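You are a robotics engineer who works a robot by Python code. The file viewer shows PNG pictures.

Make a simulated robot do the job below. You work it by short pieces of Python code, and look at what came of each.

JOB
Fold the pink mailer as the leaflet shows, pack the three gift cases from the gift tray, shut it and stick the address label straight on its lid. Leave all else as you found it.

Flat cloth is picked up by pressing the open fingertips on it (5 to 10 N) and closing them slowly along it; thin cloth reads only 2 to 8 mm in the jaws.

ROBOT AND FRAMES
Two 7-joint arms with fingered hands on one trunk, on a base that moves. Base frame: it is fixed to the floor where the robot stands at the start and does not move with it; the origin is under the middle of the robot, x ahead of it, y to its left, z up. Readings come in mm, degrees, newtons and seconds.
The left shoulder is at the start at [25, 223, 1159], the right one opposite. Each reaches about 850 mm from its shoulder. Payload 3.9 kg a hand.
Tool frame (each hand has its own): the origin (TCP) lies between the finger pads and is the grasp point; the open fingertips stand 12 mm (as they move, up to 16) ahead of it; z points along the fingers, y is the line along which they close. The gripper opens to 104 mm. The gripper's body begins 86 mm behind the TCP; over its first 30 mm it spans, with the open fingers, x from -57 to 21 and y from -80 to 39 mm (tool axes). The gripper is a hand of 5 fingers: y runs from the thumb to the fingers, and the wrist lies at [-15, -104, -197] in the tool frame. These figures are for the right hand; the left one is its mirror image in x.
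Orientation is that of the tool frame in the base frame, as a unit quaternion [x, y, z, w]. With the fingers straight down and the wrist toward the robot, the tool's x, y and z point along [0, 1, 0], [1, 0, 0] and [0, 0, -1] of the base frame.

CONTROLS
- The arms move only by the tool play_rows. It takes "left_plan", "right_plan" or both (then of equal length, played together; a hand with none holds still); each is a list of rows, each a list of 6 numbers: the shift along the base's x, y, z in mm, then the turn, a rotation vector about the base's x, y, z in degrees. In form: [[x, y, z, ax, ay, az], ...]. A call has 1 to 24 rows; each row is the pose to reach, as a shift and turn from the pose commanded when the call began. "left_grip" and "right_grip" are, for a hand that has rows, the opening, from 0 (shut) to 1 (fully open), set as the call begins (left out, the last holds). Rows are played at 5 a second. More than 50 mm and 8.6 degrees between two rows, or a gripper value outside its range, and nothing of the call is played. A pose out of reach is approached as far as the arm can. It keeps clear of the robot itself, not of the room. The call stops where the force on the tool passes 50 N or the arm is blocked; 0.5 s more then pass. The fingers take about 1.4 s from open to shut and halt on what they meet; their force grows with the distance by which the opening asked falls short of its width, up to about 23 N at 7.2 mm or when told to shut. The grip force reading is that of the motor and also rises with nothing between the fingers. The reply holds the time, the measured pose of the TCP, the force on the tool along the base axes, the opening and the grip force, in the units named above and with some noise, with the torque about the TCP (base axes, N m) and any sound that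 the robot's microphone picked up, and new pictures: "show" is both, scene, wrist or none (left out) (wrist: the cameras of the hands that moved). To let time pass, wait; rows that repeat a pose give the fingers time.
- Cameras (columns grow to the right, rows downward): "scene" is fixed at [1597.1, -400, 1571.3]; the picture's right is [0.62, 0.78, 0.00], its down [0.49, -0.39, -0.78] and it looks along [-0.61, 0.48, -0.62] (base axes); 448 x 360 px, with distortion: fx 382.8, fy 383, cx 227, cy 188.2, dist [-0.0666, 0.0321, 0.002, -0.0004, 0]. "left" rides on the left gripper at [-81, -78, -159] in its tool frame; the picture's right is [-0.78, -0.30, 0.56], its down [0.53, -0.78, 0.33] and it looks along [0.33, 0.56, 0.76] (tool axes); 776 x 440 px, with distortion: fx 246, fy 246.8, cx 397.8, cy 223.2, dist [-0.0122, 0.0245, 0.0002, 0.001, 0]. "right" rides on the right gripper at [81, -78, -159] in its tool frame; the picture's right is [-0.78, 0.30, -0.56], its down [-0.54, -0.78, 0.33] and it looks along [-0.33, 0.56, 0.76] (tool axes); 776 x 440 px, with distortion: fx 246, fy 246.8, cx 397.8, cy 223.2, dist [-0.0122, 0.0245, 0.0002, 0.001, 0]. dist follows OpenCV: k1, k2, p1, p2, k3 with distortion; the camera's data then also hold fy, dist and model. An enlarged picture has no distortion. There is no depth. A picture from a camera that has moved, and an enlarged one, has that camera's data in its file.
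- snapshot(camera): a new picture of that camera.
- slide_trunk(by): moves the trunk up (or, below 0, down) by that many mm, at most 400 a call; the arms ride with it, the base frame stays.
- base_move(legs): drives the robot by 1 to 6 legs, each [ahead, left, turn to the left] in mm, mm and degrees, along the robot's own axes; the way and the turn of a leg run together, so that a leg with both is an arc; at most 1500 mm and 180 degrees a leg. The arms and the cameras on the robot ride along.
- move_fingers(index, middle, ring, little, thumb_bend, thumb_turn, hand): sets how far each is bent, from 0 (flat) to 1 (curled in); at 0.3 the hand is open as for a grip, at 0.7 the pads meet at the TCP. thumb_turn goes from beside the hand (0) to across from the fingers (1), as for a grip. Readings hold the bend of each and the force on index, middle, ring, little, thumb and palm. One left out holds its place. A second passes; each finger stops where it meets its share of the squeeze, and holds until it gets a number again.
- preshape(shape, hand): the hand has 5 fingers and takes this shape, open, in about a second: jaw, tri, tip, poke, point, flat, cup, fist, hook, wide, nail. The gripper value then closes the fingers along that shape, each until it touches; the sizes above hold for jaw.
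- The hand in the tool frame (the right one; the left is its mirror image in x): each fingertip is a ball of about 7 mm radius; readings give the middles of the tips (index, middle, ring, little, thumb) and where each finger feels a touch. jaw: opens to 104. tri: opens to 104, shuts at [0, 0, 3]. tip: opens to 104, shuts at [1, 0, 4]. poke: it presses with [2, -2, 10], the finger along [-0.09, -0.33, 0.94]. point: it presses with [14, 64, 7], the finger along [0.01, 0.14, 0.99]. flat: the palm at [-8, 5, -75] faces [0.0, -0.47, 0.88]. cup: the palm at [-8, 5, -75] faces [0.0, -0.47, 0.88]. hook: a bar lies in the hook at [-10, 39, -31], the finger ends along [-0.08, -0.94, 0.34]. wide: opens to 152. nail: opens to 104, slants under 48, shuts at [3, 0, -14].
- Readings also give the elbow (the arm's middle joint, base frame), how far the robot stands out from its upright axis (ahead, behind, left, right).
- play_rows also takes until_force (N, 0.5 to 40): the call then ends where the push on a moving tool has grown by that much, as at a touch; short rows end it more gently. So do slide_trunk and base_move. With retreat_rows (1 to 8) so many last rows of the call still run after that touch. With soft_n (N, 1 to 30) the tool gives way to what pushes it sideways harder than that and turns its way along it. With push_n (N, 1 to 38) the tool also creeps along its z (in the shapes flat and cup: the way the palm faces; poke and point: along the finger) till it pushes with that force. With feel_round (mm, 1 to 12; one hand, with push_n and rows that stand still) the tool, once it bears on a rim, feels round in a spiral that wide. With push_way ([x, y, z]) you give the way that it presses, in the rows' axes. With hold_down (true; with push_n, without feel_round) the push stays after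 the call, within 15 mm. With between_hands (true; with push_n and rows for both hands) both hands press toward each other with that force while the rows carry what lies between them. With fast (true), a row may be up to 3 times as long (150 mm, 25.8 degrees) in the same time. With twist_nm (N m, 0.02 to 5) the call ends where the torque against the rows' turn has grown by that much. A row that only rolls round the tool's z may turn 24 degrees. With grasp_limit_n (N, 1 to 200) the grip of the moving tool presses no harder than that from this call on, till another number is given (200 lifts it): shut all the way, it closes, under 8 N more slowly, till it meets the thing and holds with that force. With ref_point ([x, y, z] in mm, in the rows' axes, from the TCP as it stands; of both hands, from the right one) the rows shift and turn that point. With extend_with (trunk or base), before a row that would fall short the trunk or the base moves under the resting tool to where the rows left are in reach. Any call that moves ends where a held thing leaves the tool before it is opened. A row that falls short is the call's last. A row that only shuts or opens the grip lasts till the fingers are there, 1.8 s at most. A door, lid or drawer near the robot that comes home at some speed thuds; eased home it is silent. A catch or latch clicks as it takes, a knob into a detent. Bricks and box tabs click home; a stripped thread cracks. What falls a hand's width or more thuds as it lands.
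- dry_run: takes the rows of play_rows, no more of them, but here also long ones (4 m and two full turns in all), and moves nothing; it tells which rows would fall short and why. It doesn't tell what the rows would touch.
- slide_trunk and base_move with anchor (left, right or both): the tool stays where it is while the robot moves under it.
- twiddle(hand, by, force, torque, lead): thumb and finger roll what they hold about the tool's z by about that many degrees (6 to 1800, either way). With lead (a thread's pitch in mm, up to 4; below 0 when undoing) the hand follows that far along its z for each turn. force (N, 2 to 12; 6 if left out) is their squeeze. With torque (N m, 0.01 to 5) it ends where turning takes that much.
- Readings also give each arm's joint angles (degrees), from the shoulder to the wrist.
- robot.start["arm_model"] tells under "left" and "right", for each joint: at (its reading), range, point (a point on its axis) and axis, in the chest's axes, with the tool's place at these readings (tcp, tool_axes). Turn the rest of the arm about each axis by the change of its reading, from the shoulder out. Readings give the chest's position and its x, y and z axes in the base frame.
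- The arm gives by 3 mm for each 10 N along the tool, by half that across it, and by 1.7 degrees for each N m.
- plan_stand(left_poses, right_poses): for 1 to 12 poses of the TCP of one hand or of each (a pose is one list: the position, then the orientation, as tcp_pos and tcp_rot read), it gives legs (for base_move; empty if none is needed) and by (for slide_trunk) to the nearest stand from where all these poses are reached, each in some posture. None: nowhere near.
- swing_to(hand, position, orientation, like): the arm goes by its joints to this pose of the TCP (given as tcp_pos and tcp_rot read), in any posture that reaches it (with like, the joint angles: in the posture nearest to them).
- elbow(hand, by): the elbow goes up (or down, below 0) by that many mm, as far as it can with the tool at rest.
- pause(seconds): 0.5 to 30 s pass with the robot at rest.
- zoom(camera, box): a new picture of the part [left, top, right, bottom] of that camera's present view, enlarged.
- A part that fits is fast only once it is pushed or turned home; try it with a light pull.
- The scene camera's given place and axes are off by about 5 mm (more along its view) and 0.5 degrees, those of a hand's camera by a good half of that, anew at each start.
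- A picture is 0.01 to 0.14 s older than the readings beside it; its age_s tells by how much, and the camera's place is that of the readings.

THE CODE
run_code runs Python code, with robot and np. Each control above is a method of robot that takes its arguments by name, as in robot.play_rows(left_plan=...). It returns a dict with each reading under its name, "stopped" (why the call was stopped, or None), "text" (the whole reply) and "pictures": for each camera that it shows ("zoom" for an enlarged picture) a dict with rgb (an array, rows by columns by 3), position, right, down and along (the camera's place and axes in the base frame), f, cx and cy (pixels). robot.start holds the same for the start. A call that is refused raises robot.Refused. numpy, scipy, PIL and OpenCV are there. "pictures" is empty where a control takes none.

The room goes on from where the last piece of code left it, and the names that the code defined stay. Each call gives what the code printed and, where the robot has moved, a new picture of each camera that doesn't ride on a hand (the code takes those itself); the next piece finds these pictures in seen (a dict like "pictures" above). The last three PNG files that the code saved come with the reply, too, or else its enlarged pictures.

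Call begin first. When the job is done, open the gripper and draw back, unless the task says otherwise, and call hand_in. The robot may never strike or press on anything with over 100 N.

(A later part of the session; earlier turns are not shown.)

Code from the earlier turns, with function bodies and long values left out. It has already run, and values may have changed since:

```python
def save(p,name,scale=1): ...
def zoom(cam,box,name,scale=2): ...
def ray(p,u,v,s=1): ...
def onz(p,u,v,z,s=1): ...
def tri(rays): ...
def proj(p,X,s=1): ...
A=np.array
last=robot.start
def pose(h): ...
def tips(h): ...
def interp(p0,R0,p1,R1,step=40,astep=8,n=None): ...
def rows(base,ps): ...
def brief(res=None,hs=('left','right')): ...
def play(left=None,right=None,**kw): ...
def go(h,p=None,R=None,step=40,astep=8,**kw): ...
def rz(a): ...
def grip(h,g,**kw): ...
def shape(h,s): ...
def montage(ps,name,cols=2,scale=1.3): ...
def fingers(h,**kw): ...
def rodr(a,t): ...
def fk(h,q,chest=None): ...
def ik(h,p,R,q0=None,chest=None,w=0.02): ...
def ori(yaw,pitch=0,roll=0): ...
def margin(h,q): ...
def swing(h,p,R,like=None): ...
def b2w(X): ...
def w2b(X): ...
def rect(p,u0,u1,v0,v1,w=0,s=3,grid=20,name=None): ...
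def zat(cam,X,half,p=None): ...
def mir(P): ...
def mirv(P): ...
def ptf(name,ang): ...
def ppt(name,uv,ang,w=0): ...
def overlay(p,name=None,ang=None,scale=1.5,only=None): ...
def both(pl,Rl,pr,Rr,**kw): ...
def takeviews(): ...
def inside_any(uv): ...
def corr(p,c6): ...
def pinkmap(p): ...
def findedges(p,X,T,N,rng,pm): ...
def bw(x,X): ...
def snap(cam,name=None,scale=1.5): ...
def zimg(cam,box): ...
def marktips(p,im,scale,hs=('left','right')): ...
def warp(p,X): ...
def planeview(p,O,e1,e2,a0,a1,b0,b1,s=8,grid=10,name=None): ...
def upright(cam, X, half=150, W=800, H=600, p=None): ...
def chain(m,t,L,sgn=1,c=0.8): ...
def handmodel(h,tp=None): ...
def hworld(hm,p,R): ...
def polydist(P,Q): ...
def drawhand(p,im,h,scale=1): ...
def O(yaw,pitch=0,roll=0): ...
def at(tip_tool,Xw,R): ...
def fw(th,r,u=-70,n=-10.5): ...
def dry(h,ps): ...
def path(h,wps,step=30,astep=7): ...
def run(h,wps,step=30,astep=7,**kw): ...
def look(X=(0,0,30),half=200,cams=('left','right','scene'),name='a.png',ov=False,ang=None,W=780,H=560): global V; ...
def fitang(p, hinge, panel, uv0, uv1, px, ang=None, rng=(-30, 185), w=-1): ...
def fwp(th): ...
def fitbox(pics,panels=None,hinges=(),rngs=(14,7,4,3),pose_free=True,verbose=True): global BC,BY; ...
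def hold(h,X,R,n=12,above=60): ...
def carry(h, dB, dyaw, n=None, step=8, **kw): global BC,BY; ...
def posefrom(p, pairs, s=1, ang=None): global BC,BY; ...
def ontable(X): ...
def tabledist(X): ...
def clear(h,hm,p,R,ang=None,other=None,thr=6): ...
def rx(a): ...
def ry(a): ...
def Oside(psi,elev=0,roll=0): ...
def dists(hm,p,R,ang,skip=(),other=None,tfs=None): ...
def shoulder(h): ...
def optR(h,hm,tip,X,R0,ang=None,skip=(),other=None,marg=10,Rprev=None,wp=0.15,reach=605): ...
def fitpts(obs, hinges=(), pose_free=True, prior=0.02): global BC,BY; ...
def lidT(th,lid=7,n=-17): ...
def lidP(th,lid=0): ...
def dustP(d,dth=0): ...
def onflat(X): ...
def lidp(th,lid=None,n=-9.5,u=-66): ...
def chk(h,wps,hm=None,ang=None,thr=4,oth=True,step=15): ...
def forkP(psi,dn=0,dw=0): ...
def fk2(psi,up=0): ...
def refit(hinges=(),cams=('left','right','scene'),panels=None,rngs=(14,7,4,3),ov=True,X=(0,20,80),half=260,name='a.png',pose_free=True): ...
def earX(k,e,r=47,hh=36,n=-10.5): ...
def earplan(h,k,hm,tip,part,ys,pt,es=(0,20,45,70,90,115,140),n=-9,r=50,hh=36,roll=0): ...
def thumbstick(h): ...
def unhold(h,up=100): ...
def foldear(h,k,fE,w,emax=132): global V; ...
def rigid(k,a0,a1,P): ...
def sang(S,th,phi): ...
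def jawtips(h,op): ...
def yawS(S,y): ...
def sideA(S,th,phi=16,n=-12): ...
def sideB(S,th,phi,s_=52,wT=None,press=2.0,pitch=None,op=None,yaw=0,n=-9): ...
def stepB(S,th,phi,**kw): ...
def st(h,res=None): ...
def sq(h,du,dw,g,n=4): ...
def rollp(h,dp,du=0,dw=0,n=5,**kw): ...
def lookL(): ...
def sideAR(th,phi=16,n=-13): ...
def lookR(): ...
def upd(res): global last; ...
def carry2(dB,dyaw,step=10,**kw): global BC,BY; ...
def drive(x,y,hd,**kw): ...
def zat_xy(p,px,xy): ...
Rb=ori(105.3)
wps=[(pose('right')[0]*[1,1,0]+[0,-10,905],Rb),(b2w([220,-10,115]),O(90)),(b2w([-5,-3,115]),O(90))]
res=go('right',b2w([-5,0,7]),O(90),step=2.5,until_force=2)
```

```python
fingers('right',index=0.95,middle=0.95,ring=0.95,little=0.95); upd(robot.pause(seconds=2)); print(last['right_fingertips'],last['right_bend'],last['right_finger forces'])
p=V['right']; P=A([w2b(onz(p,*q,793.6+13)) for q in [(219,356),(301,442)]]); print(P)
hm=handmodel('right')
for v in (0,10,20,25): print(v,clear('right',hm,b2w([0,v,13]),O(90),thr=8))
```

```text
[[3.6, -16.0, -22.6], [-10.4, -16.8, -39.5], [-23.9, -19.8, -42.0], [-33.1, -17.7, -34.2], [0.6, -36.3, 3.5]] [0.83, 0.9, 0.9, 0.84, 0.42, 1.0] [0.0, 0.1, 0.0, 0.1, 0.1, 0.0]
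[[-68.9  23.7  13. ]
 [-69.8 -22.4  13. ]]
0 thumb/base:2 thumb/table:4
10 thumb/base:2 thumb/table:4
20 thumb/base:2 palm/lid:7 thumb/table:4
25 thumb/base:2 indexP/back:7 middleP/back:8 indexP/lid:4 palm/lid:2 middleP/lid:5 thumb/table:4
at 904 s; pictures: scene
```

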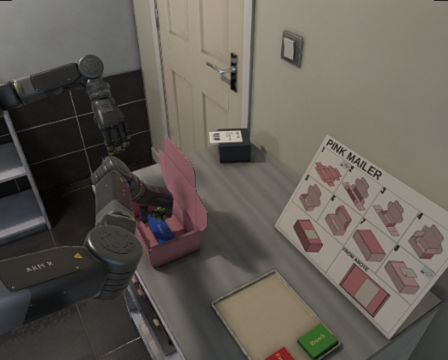

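```python
tt=A(last['right_fingertips'][4])
def TP(tip,X,R): return (at(tip,b2w(X),R),R)
wps=[TP(tt,[0,-36,30],O(90)),TP(tt,[0,-36,9.5],O(90)),TP(tt,[0,-20,9.5],O(90)),TP(tt,[0,6,9.5],O(90,16))]
chk('right',wps,thr=5)
run('right',wps[:2],step=10)
res=run('right',wps[2:],step=5,until_force=3); st('right',res)
run('right',[TP(tt,[0,-2,12],O(90,14)),TP(tt,[0,-20,50],O(90,8)),TP(tt,[0,-40,110],O(90,0))],step=15)
look((0,0,10),160,cams=('right','scene'),ov=False)
```

```text
3 / 10 [ 0.6  0.3 13. ] thumb/base:2 thumb/table:4
   6 / 10 [ 0.6 22.2 15.5] thumb/base:1 thumb/table:3
   9 / 10 [ 0.6 39.9 22.9] thumb/base:2 thumb/table:4
every row is in reach
r tcp [-0.5 40.1 22.9] F [-0.6, -0.5, 0.8] ff [0.1, 0.0, 0.1, 0.0, 0.2, 0.1]
at 910 s; pictures: scene, a.png
```

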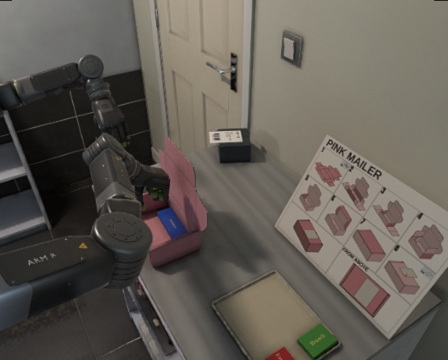

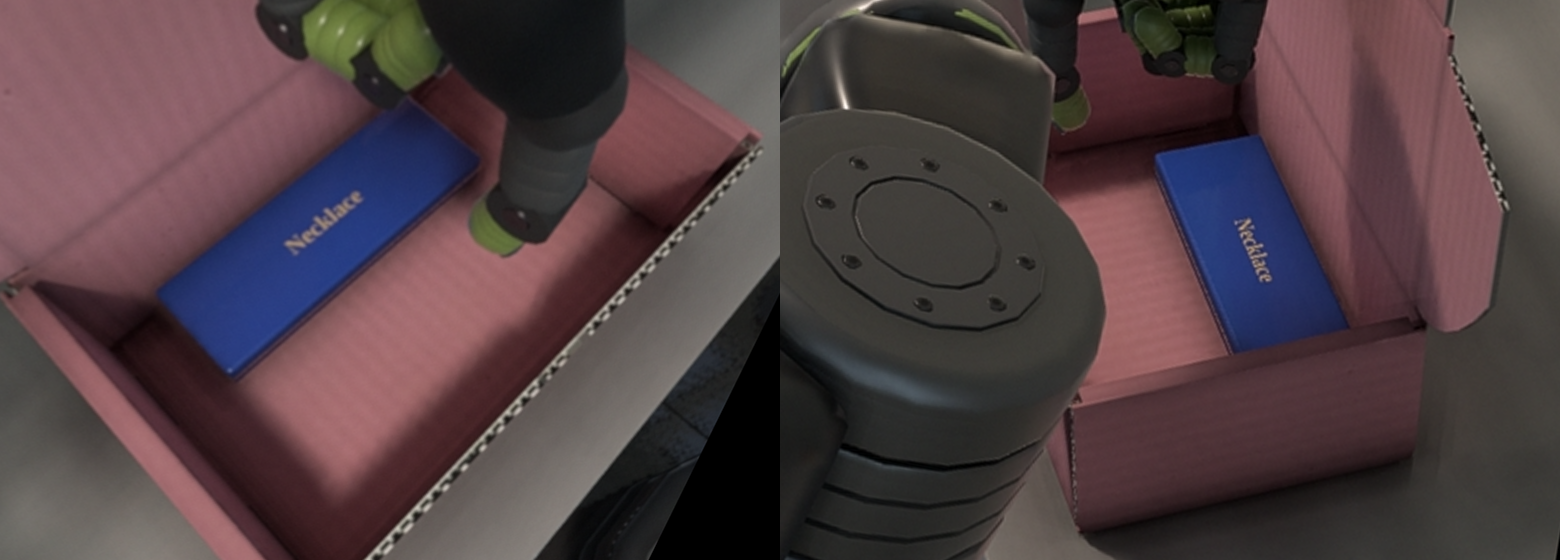

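```python
p=V['right']; print(A([w2b(onz(p,*q,793.6+13)) for q in [(157,294),(228,374),(481,159)]]))
Rr=ori(84.7); pr=A([1369.3,-72.3,0])+Rr.apply([1.5,0,0])
run('right',[(b2w([0,-25,130]),O(90)),(b2w([220,-25,130]),O(90))])
shape('right','tri')
run('right',[(pr+[0,0,880],Rr)],right_grip=0.62); upd(robot.pause(seconds=2))
print(last['right_fingertips'],last['right_opening'])
go('right',pr+[0,0,840],Rr,step=20)
q=upright('right',pr+[0,20,810],110,1000,750); save(q,'a.png')
```

```text
[[-70.8  61.7  13. ]
 [-72.5  15.9  13. ]
 [ 68.5  11.1  13. ]]
[[9.2, 39.5, 4.2], [-8.2, 38.5, 4.1], [-24.6, -7.2, -55.6], [-35.9, -8.0, -62.0], [0.0, -40.2, 3.3]] 65.4
at 919 s; pictures: scene, a.png
```

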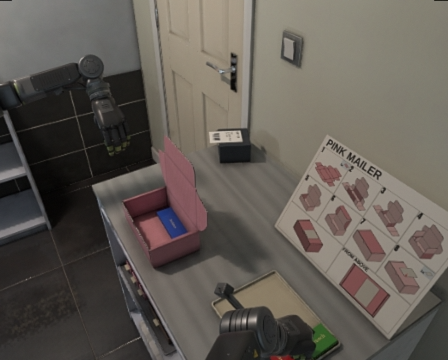

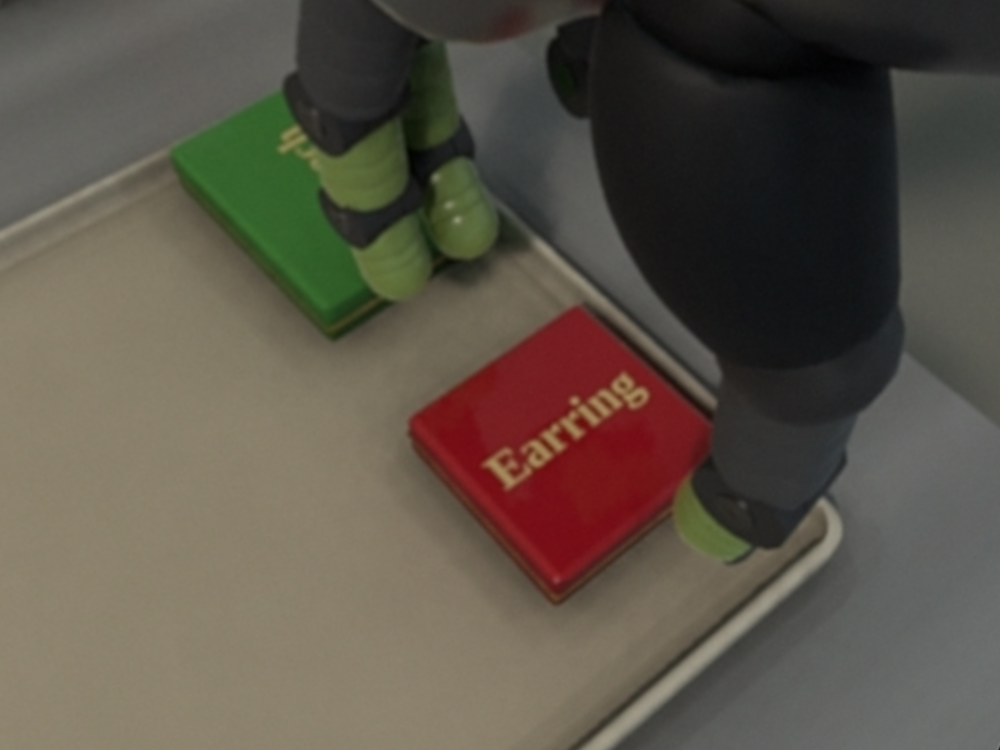

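```python
P=A([onz(q,*x,808) for x in [(409,420),(556,592),(582,305)]]); c=(P[1]+P[2])/2; print(P,c)
pr=A([c[0],c[1]+0.5,0])*0.5+A([1369.3,-72,0])*0.5
go('right',pr+[0,0,824],Rr,step=12,right_grip=0.585)
res=go('right',pr+[0,0,803],Rr,step=2.5,until_force=2); print(res['stopped'],pose('right')[0],last['right_finger forces'],tips('right')[:,2])
if pose('right')[0][2]<809:
    go('right',pose('right')[0]+[0,0,1.2],Rr)
    res=upd(robot.play_rows(right_plan=[[0]*6]*3,right_grip=0.2,grasp_limit_n=9)); upd(robot.pause(seconds=0.5)); brief(res,('right',))
    res=go('right',pose('right')[0]+[0,0,30],Rr,step=8); brief(res,('right',))
q=upright('right',pose('right')[0],110,1000,750); save(q,'a.png')
```

```text
[[1346.6  -45.5  808. ]
 [1340.2  -94.8  808. ]
 [1396.2  -50.9  808. ]] [1368.2  -72.9  808. ]
stopped in row 9 (right hand): the force on the tool changed by as much as was asked; the commanded pose now lies on the row's line, as far along as the tool got [1369.4  -71.8  806.3] [0.0, 0.5, 0.0, 0.1, 0.0, 0.1] [803.  802.7 861.9 868.3 803. ]
t=925 stopped=None
 right p=[1369.5, -72.6, 808.1] F=[-0.1, 0.8, 0.6] open=43.9 ff=[4.5, 4.6, 0.1, 0.0, 9.1, 0.0]
t=926 stopped=None
 right p=[1369.4, -72.1, 837.8] F=[1.4, 0.8, -0.4] open=43.6 ff=[4.5, 4.7, 0.0, 0.0, 9.2, 0.0]
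at 926 s; pictures: scene, a.png
```

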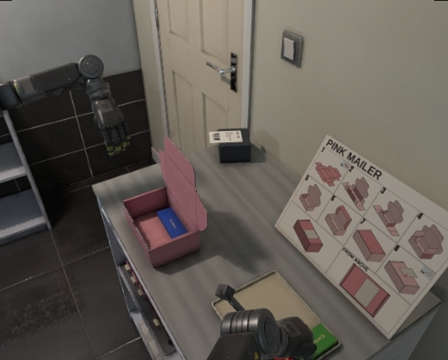

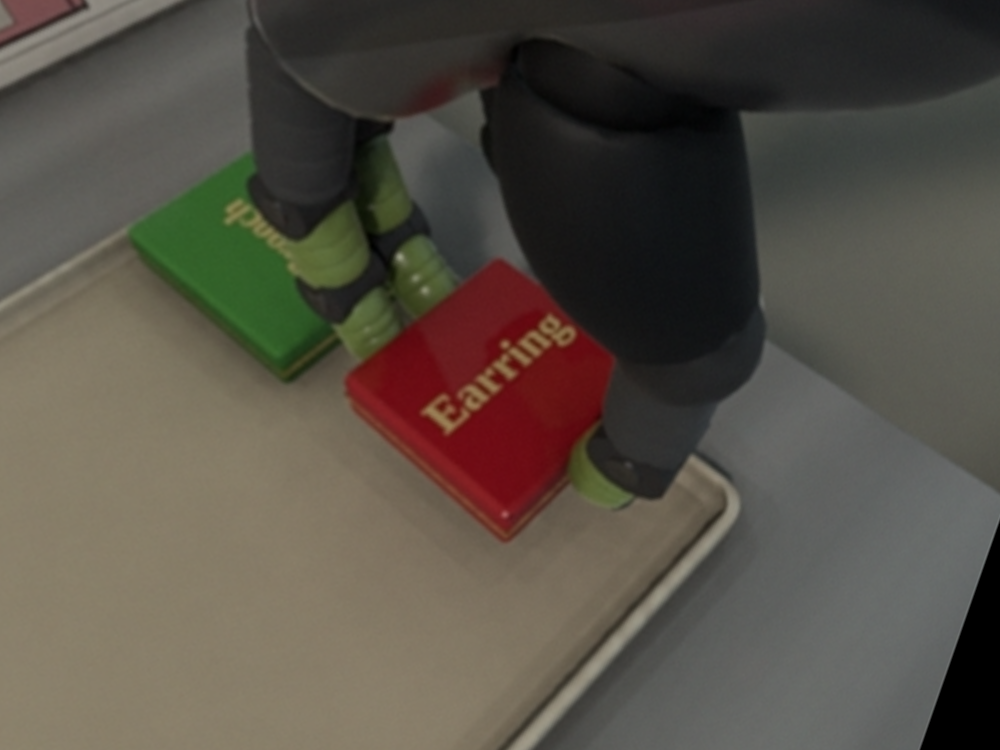

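```python
wps=[(pose('right')[0]*[1,1,0]+[0,-10,905],Rr),(b2w([260,-30,115]),O(150)),(b2w([46,-19,115]),O(180)),(b2w([46,-19,26]),O(180))]
chk('right',wps,thr=5)
res=run('right',wps[:3],step=25); res=run('right',wps[3:],step=12,until_force=2.5); st('right',res)
look((0,0,10),160,cams=('right','left'),ov=False)
```

```text
every row is in reach
r tcp [ 44.5 -19.5  26.7] F [1.1, 0.3, -0.7] ff [4.8, 4.3, 0.0, 0.1, 9.0, 0.0]
at 936 s; pictures: scene, a.png
```

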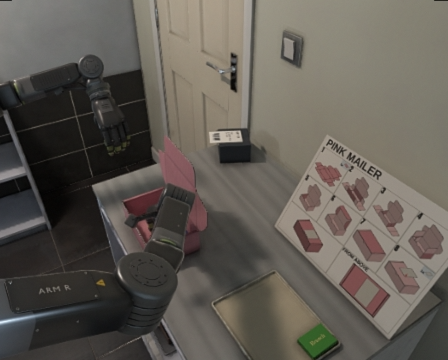

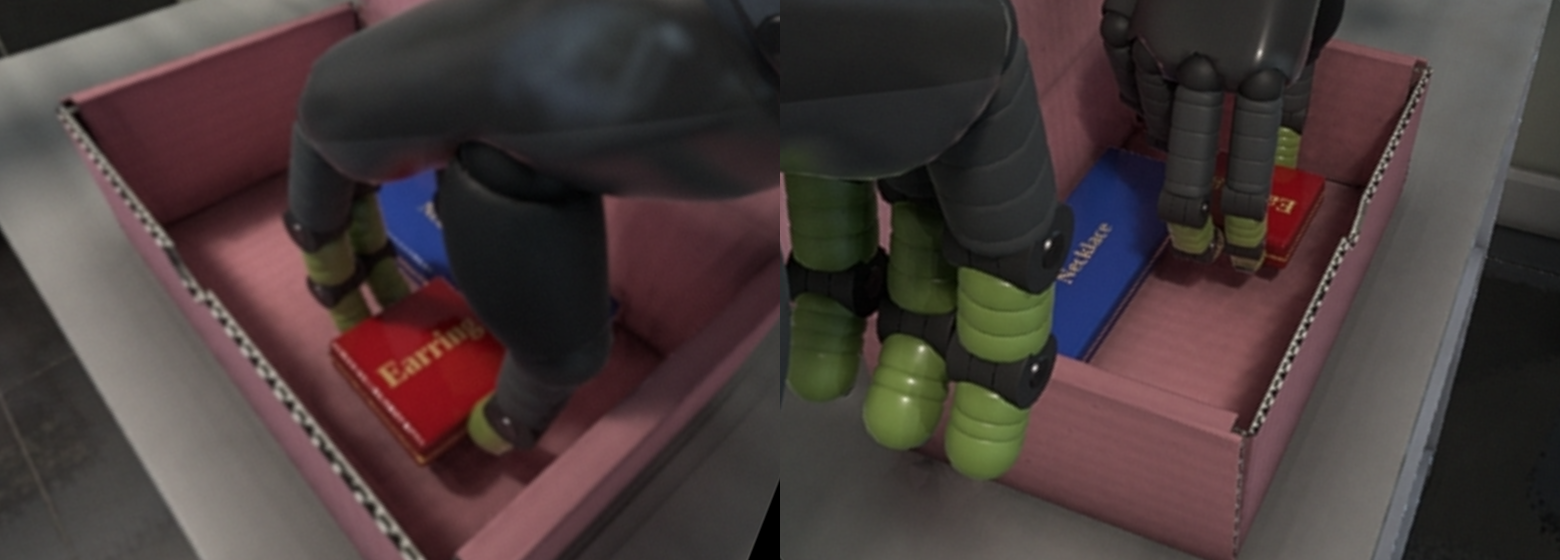

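```python
res=go('right',b2w([46,-19,8]),O(180),step=2.5,until_force=2); print(res['stopped'],w2b(pose('right')[0]))
res=upd(robot.play_rows(right_plan=[[0]*6]*3,right_grip=0.54)); upd(robot.pause(seconds=0.5)); brief(res,('right',))
run('right',[(b2w([44,-20,40]),O(180)),(b2w([40,-25,115]),O(180))],step=15)
look((0,0,10),160,cams=('right','scene'),ov=False)
run('right',[(b2w([260,-30,115]),O(150)),(A([1370,-30,880.]),ori(85.5))],step=30)
upd(robot.pause(seconds=0.5))
q=upright('right',[1382,20,808],110,1000,750); save(q,'b.png')
```

```text
stopped in row 8 (right hand): the force on the tool changed by as much as was asked; the commanded pose now lies on the row's line, as far along as the tool got [ 46.3 -16.9  13.1]
t=940 stopped=None
 right p=[923.7, -92.7, 805.6] F=[-0.9, 0.3, -0.9] open=56.7 ff=[0.0, 0.0, 0.0, 0.0, 0.1, 0.0]
at 946 s; pictures: scene, a.png, b.png
```

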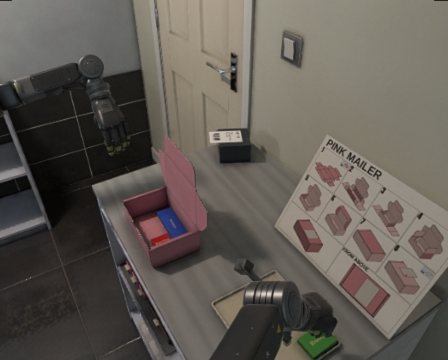

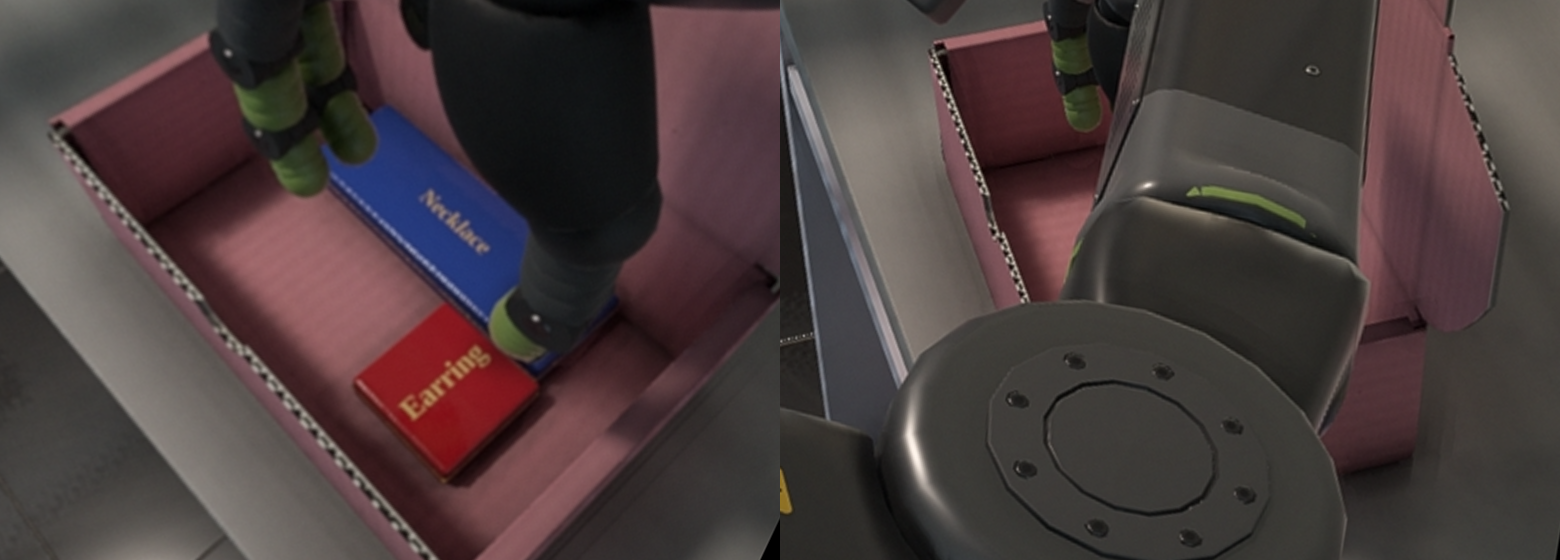

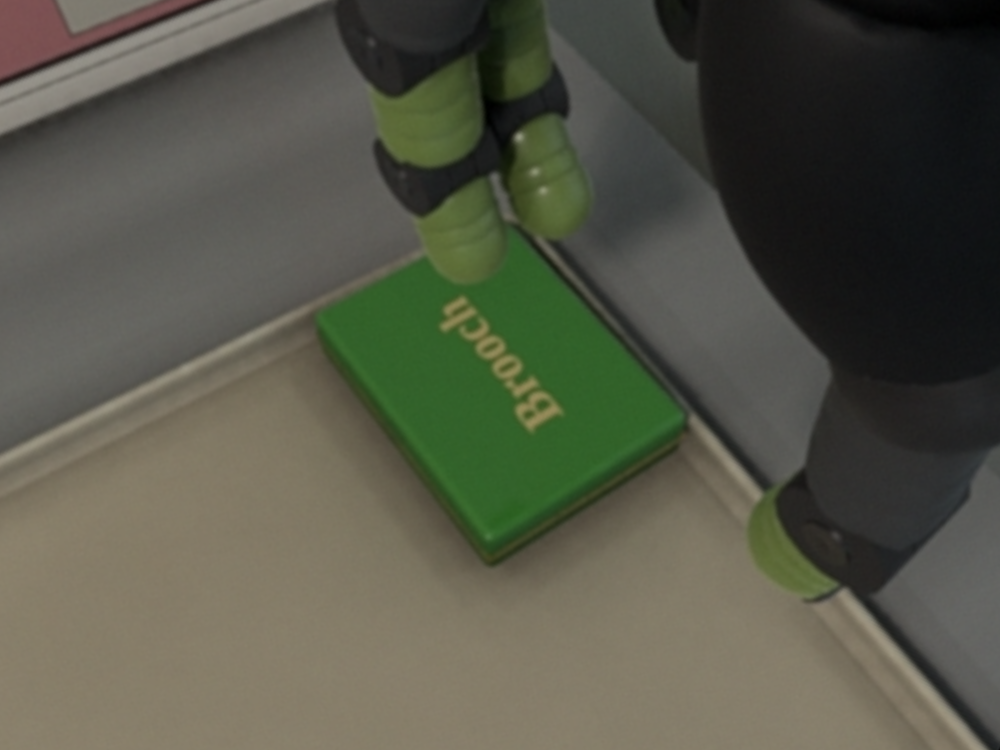

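```python
P=A([onz(q,*x,809) for x in [(316,319),(489,541),(688,412),(512,226)]]); cg=P.mean(0); print(P,cg)
Rg=ori(85.5)
go('right',cg*[1,1,0]+[0,0,850],Rg,right_grip=0.2); upd(robot.pause(seconds=1))
go('right',cg*[1,1,0]+[0,0,830],Rg,step=10)
res=go('right',cg*[1,1,0]+[0,0,814],Rg,step=2,until_force=1.5); print(res['stopped'],pose('right')[0],last['right_finger forces'],tips('right')[:,2])
upd(robot.play_rows(right_plan=[[0]*6]*4,push_n=3)); print(pose('right')[0],last['right_contact_force'],last['right_finger forces'])
res=upd(robot.play_rows(right_plan=[[-20*t,-40*t,0,0,0,0] for t in np.linspace(0.1,1,10)],push_n=3)); print(pose('right')[0],last['right_contact_force'],last['right_finger forces'])
go('right',pose('right')[0]+[0,0,20],Rg,step=7); go('right',pose('right')[0]+[0,-25,40],Rg,right_grip=0.85); upd(robot.pause(seconds=1))
q=upright('right',[1362,-20,808],130,1000,750); save(q,'b.png')
```

```text
[[1359.1   57.6  809. ]
 [1354.3  -10.4  809. ]
 [1406.7  -13.5  809. ]
 [1411.    50.9  809. ]] [1382.8   21.2  809. ]
stopped in row 8 (right hand): the force on the tool changed by as much as was asked; the commanded pose now lies on the row's line, as far along as the tool got [1382.1   21.2  821.4] [0.2, 0.0, 0.1, 0.0, 0.3, 0.1] [818.4 817.3 876.8 883.3 818.3]
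[1383.6   21.6  820.8] [-0.5, 0.6, 2.3] [0.1, 2.0, 0.0, 0.0, 0.5, 0.1]
[1363.1  -19.2  820.1] [1.4, -0.3, 2.4] [1.7, 0.7, 0.1, 0.1, 0.0, 0.0]
at 958 s; pictures: scene, b.png
```

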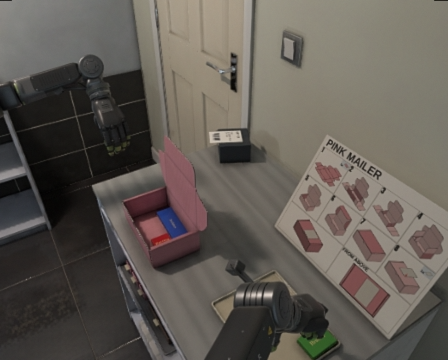

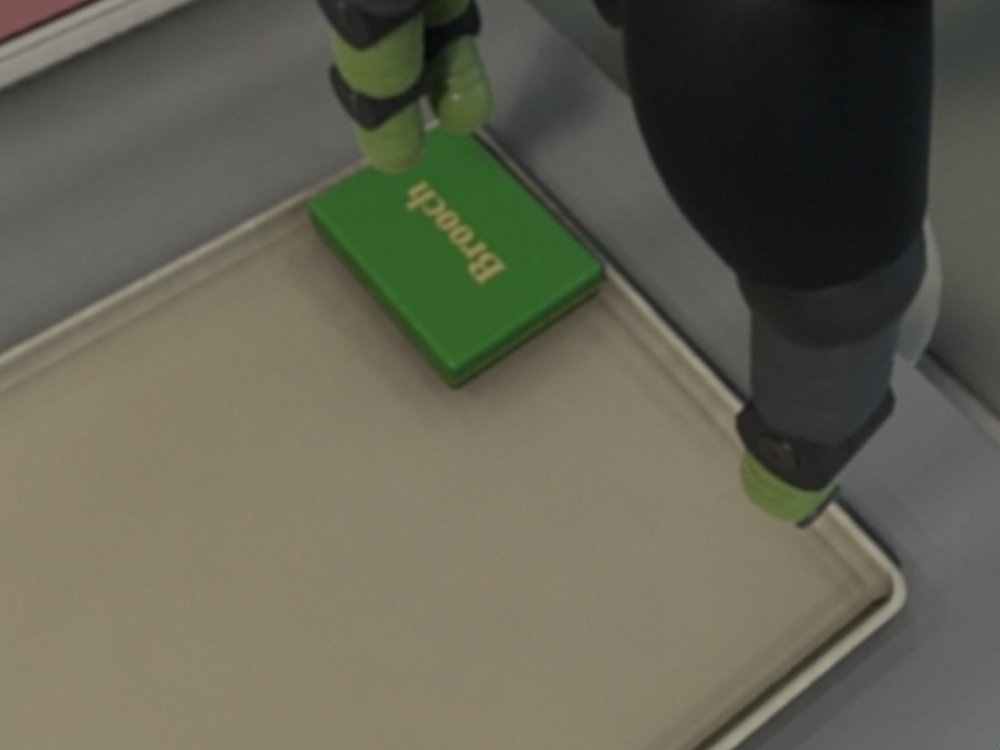

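```python
go('right',pose('right')[0]+[0,-30,20],Rg)
shape('right','point'); upd(robot.pause(seconds=2)); print(last['right_fingertips'])
ti=A(last['right_fingertips'][0]); Rp=ori(70,20)
hm=handmodel('right'); X=A([1383,24,818.]); Sw=hworld(hm,at(ti,X,Rp),Rp); low=Sw[:,2]-Sw[:,3]
print({n:round(min(low[A(hm[1])==n])) for n in set(hm[1])})
dry('right',[(at(ti,X,Rp),Rp)])
```

```text
[[13.0, 63.4, -0.1], [-8.9, -7.7, -58.6], [-24.4, -9.5, -62.3], [-37.0, -10.2, -65.9], [18.1, 30.5, -27.2]]
{'palm': 869, 'thumb': 824, 'cam': 899, 'little': 834, 'littleM': 833, 'middle': 823, 'middleP': 824, 'ring': 826, 'ringM': 826, 'thenar': 842, 'index': 811, 'middleM': 822, 'ringP': 828, 'littleP': 839, 'indexP': 848, 'indexM': 828, 'wrist': 870, 'thumbM': 832}
every row is in reach
at 963 s; pictures: scene
```

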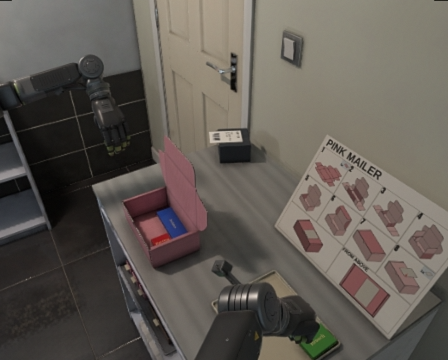

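```python
run('right',[(at(ti,X+[0,0,40],Rp),Rp),(at(ti,X+[0,0,10],Rp),Rp)],step=20)
res=go('right',at(ti,X+[0,0,-8],Rp),Rp,step=2,until_force=1.5); print(res['stopped'],tips('right')[0],last['right_finger forces'])
upd(robot.play_rows(right_plan=[[0]*6]*4,push_n=3,push_way=[0,0,-1])); print(tips('right')[0],last['right_contact_force'],last['right_finger forces'])
res=upd(robot.play_rows(right_plan=[[-18*t,-36*t,0,0,0,0] for t in np.linspace(0.1,1,10)],push_n=3,push_way=[0,0,-1])); print(tips('right')[0],last['right_contact_force'],last['right_finger forces'])
go('right',pose('right')[0]+[0,0,20],Rp,step=7); go('right',pose('right')[0]+[0,-25,40],Rp); upd(robot.pause(seconds=0.5))
q=upright('right',[1362,-20,808],130,1000,750); save(q,'b.png')
```

```text
stopped in row 9 (right hand): the force on the tool changed by as much as was asked; the commanded pose now lies on the row's line, as far along as the tool got [1382.8   24.3  814.9] [1.5, 0.0, 0.0, 0.0, 0.0, 0.0]
[1381.4   25.   815.6] [0.4, -0.1, 1.2] [1.8, 0.1, 0.0, 0.0, 0.0, 0.1]
[1366.9  -12.1  814.3] [1.9, 1.3, 3.8] [3.8, 0.1, 0.0, 0.0, 0.0, 0.0]
at 973 s; pictures: scene, b.png
```

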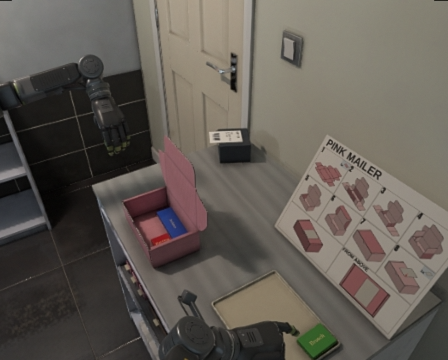

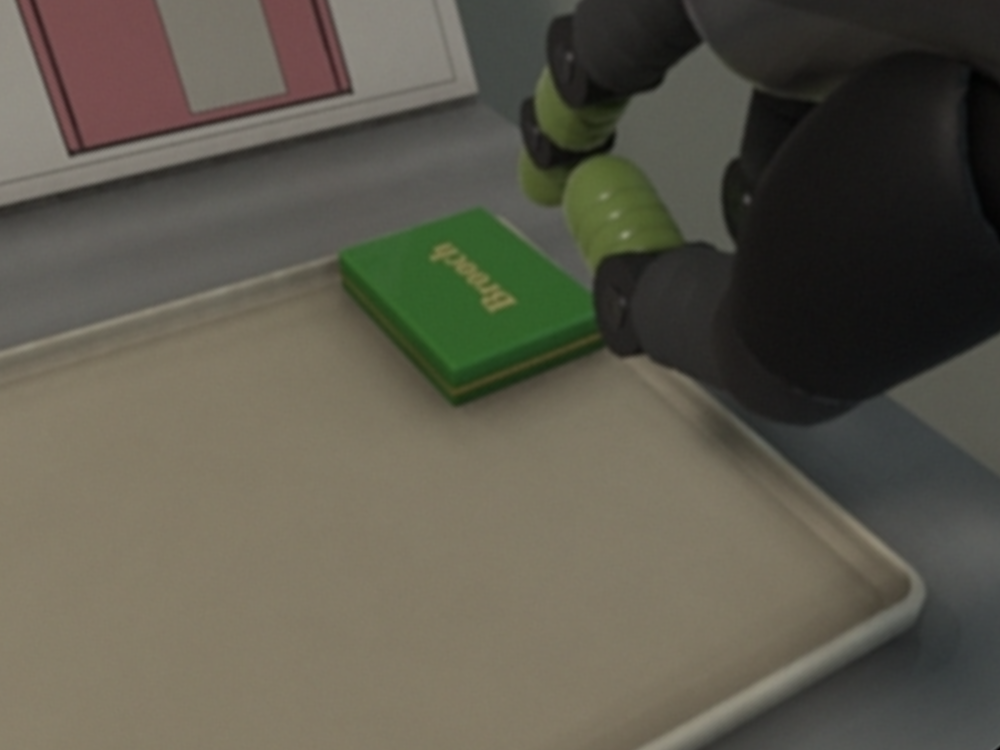

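```python
P=A([onz(q,*x,809) for x in [(340,254),(454,380),(482,207)]]); print(P)
Rp=ori(85.5,0); X=A([1385.5,64.5,813.])
dry('right',[(at(ti,X,Rp),Rp)])
run('right',[(at(ti,X+[0,-10,45],Rp),Rp),(at(ti,X+[0,0,10],Rp),Rp)],step=20)
res=go('right',at(ti,X+[0,0,-3],Rp),Rp,step=1.5,until_force=1.2); print(res['stopped'],tips('right')[0],last['right_finger forces'])
q=upright('right',[1385,50,808],70,780,560); q2=upright('scene',[1385,50,808],90,780,560); montage([q,q2],'b.png',2,1)
```

```text
[[1357.6   55.7  809. ]
 [1350.5  -15.7  809. ]
 [1409.3   53.7  809. ]]
every row is in reach
None [1385.3   64.1  811. ] [0.0, 0.0, 0.0, 0.1, 0.1, 0.0]
at 977 s; pictures: scene, b.png
```

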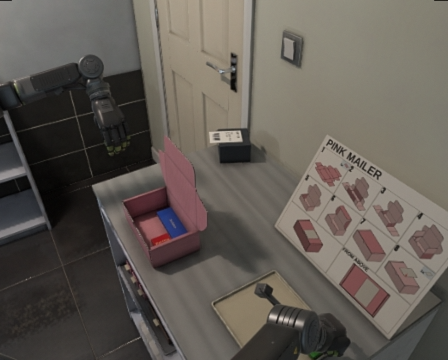

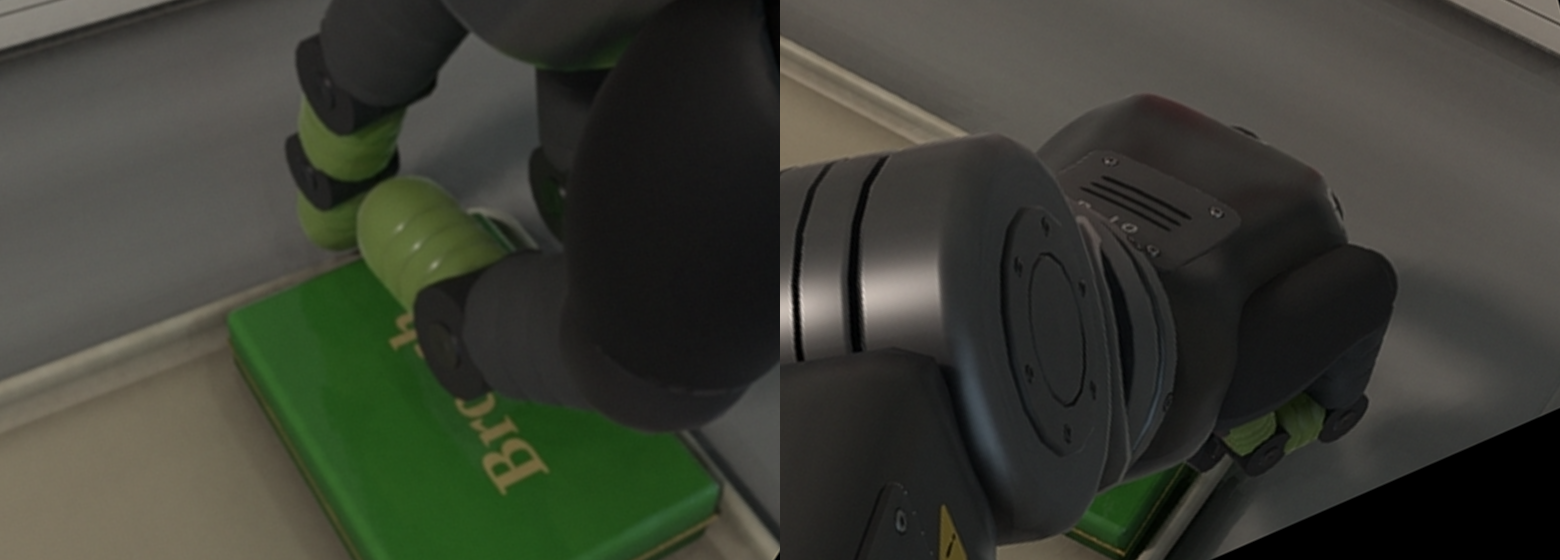

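```python
d=A([-np.cos(np.radians(85.5)),-np.sin(np.radians(85.5)),0]); X=A([1385.3,64,812.4])
go('right',at(ti,X,Rp),Rp)
for s,dz in ((6,0),(12,0),(18,-1)):
    res=go('right',at(ti,X+d*s+[0,0,dz],Rp),Rp,step=2,until_force=3); print(res['stopped'],tips('right')[0],last['right_contact_force'],last['right_finger forces'])
q=upright('right',[1385,30,808],80,780,560); q2=upright('scene',[1385,50,808],190,780,560); montage([q,q2],'b.png',2,1)
```

```text
None [1384.6   58.8  811.6] [0.6, 0.2, -0.3] [0.1, 0.0, 0.0, 0.1, 0.0, 0.0]
None [1384.5   52.   811.4] [0.0, -0.4, -0.5] [0.2, 0.0, 0.0, 0.0, 0.1, 0.0]
None [1382.    45.3  812.5] [0.8, -0.6, 0.5] [0.4, 0.1, 0.0, 0.0, 0.1, 0.0]
at 981 s; pictures: scene, b.png
```

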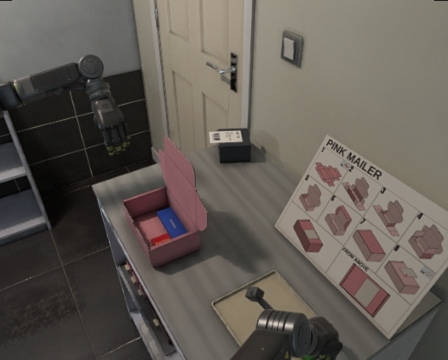

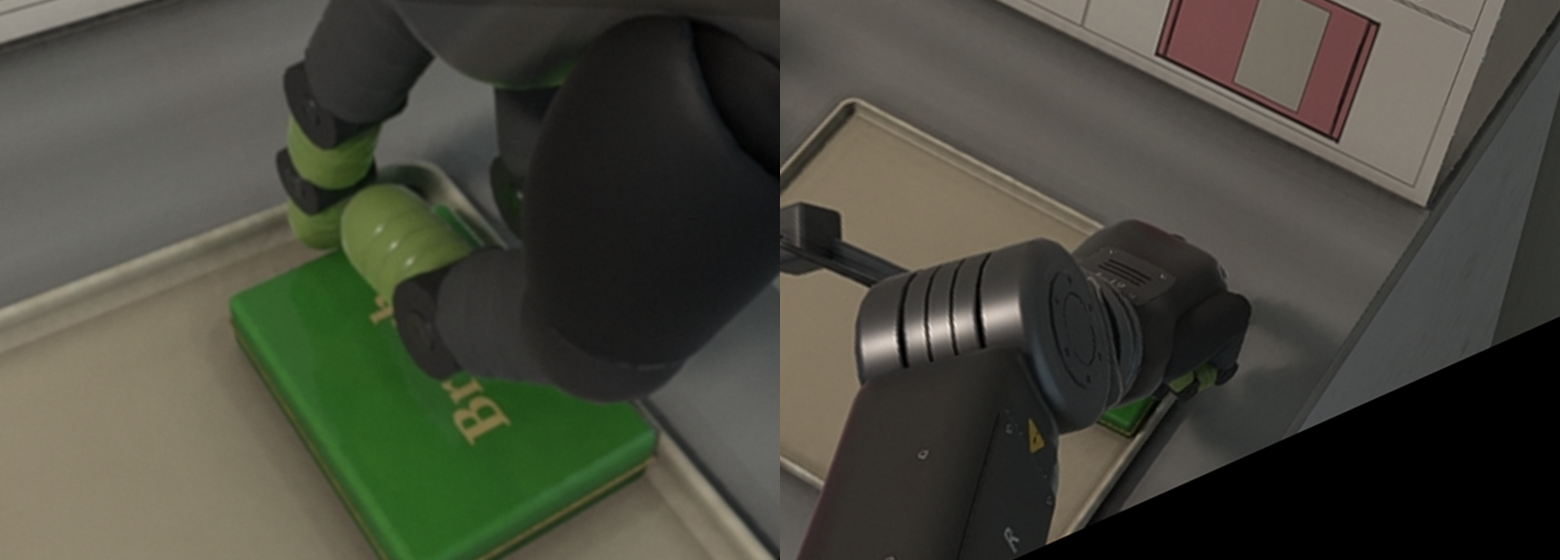

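```python
res=go('right',at(ti,X+d*50+[-3,0,-4],Rp),Rp,step=4,until_force=3); print(res['stopped'],tips('right')[0],last['right_finger forces'])
run('right',[(pose('right')[0]+[0,5,20],Rp),(pose('right')[0]+[-10,5,70],Rp)],step=15)
shape('right','tri'); upd(robot.pause(seconds=1.5))
go('right',[1365,-45,875],Rp,right_grip=0.83); upd(robot.pause(seconds=1))
q=upright('right',[1378,-20,808],110,1000,750); save(q,'b.png')
```

```text
None [1377.4   13.   807.2] [0.2, 0.0, 0.0, 0.0, 0.1, 0.0]
at 989 s; pictures: scene, b.png
```

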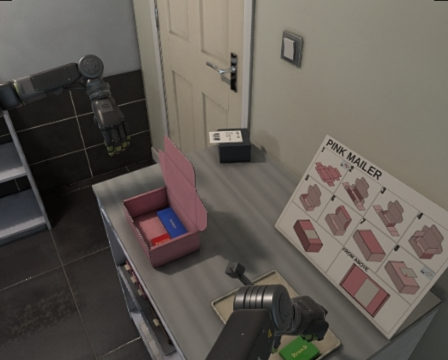

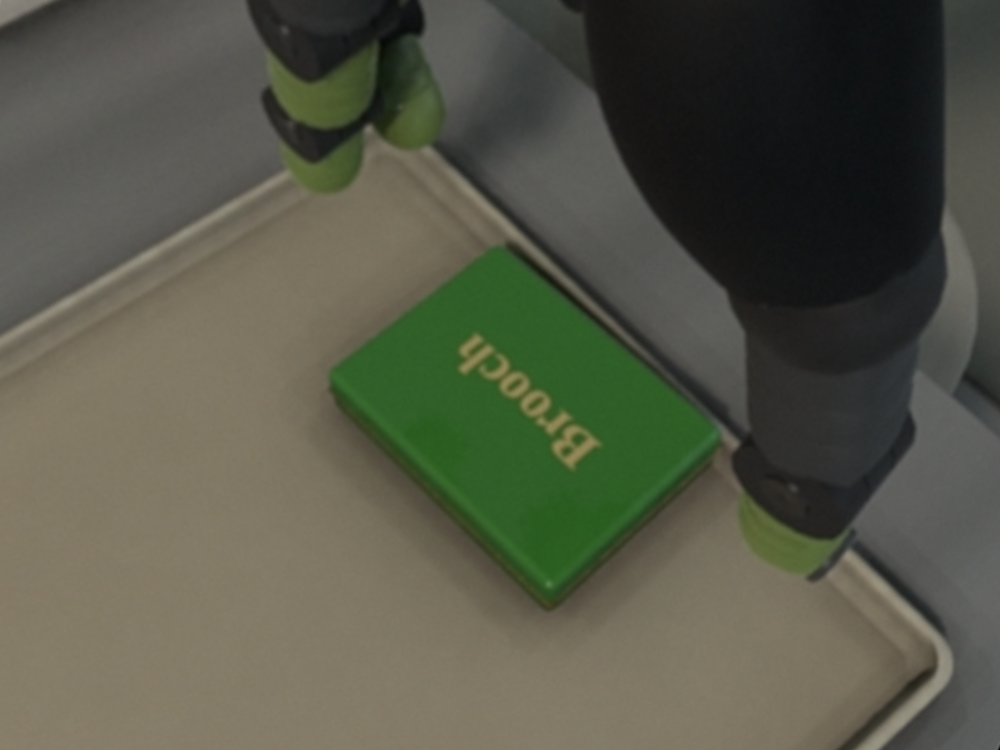

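```python
P=A([onz(q,*x,809) for x in [(328,380),(549,594),(723,433),(500,244)]]); cg=P.mean(0); e=(P[0]-P[1])+(P[3]-P[2]); yg=np.degrees(np.arctan2(e[1],e[0])); print(P,cg,yg)
Rg=ori(yg); pg=cg*[1,1,0]
run('right',[(pg+[0,0,850],Rg),(pg+[0,0,824],Rg)],step=15)
res=go('right',pg+[0,0,803],Rg,step=2.5,until_force=2); print(res['stopped'],pose('right')[0],last['right_finger forces'],tips('right')[:,2])
if pose('right')[0][2]<809:
    go('right',pose('right')[0]+[0,0,1.2],Rg)
    res=upd(robot.play_rows(right_plan=[[0]*6]*3,right_grip=0.4,grasp_limit_n=9)); upd(robot.pause(seconds=0.5)); brief(res,('right',))
    res=go('right',pose('right')[0]+[-2,0,30],Rg,step=8); brief(res,('right',))
q=upright('right',pose('right')[0],110,1000,750); save(q,'a.png')
```

```text
[[1350.3    5.5  809. ]
 [1348.1  -62.8  809. ]
 [1400.5  -64.4  809. ]
 [1403.3    4.9  809. ]] [1375.6  -29.2  809. ] 87.8996822212408
stopped in row 9 (right hand): the force on the tool changed by as much as was asked; the commanded pose now lies on the row's line, as far along as the tool got [1375.5  -28.   805.4] [0.0, 0.4, 0.0, 0.0, 0.1, 0.1] [800.9 801.8 860.2 867.4 802.4]
t=996 stopped=None
 right p=[1375.5, -27.7, 807.3] F=[0.6, 0.3, 0.4] open=64.8 ff=[4.2, 4.2, 0.1, 0.0, 8.3, 0.0]
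t=997 stopped=None
 right p=[1374.4, -28.5, 837.0] F=[0.4, -0.9, -0.5] open=64.8 ff=[4.2, 4.2, 0.0, 0.1, 8.4, 0.0]
at 997 s; pictures: scene, a.png
```

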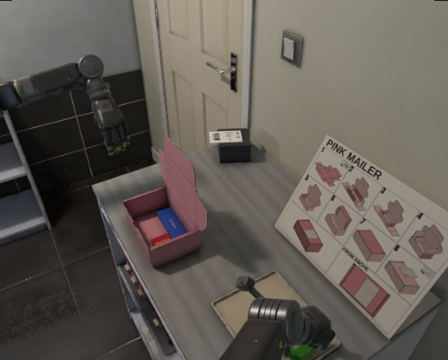

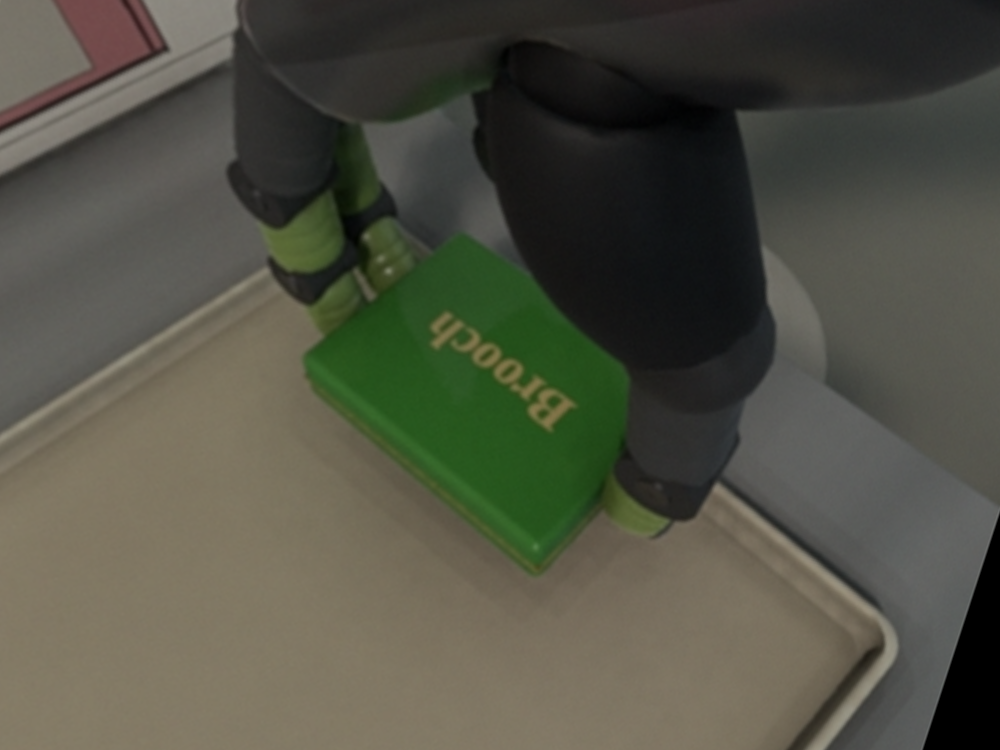

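```python
wps=[(pose('right')[0]*[1,1,0]+[-5,-10,905],Rg),(b2w([260,-30,115]),O(150)),(b2w([46,-25,115]),O(180)),(b2w([-32,-18,110]),O(180)),(b2w([-32,-18,26]),O(180))]
chk('right',wps,thr=6)
res=run('right',wps[:4],step=25); res=run('right',wps[4:],step=12,until_force=2.5); st('right',res)
look((0,0,10),160,cams=('right','left'),ov=False)
```

```text
48 / 49 [-32. -18.  26.] middleP/bL:6 middleP/iL:5
every row is in reach
r tcp [-33.4 -19.   27.7] F [0.1, -0.2, -0.9] ff [3.8, 4.5, 0.0, 0.0, 8.3, 0.0]
at 1008 s; pictures: scene, a.png
```

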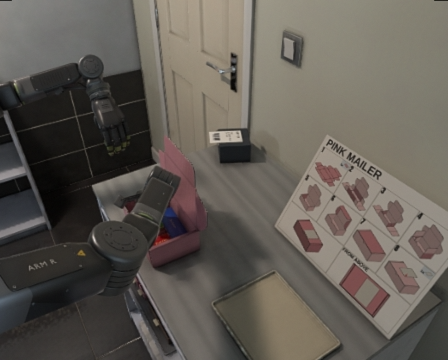

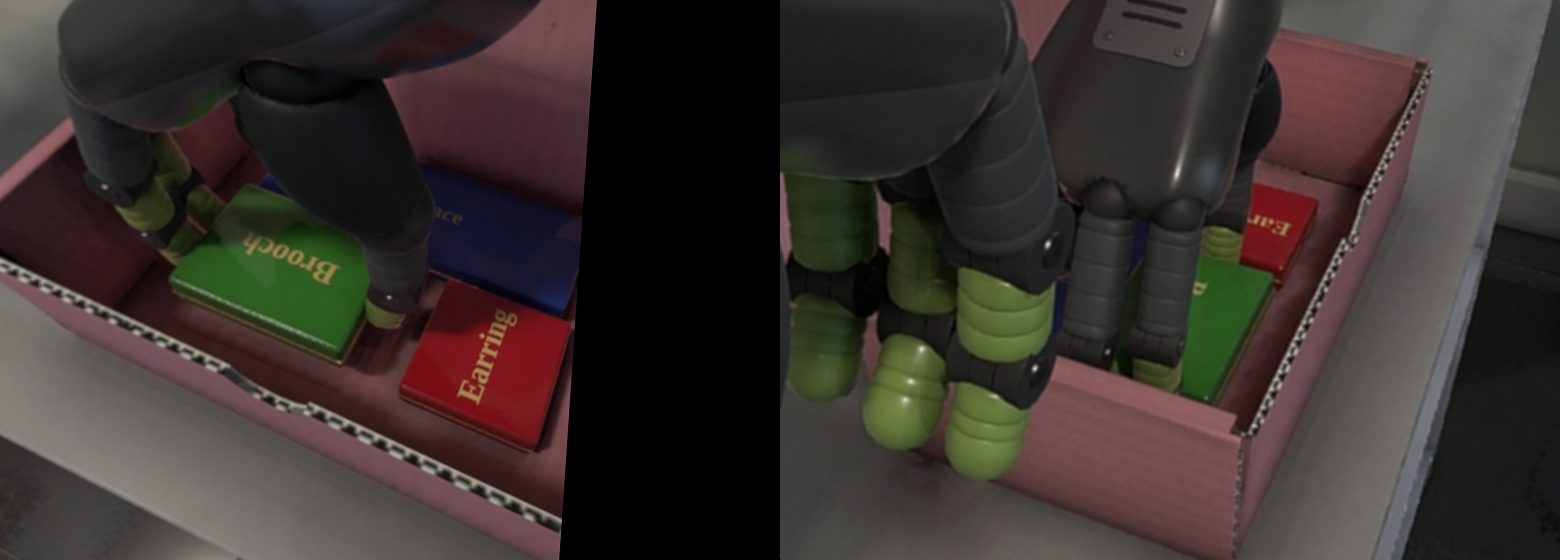

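```python
res=go('right',b2w([-32,-18,8]),O(180),step=2.5,until_force=2); print(res['stopped'],w2b(pose('right')[0]))
res=upd(robot.play_rows(right_plan=[[0]*6]*3,right_grip=0.73)); upd(robot.pause(seconds=0.5)); brief(res,('right',))
run('right',[(b2w([-31,-18,40]),O(180)),(b2w([-28,-25,115]),O(180))],step=12)
run('right',[(b2w([100,-40,150]),O(170)),(b2w([250,-40,175]),O(170))],step=30); upd(robot.pause(seconds=0.5))
look((0,0,50),170,ov=False)
```

```text
stopped in row 8 (right hand): the force on the tool changed by as much as was asked; the commanded pose now lies on the row's line, as far along as the tool got [-30.6 -16.7  11.9]
t=1012 stopped=None
 right p=[847.2, -82.7, 805.4] F=[0.5, -0.3, 0.1] open=75.7 ff=[0.0, 0.6, 0.0, 0.0, 0.0, 0.0]
at 1017 s; pictures: scene, a.png
```

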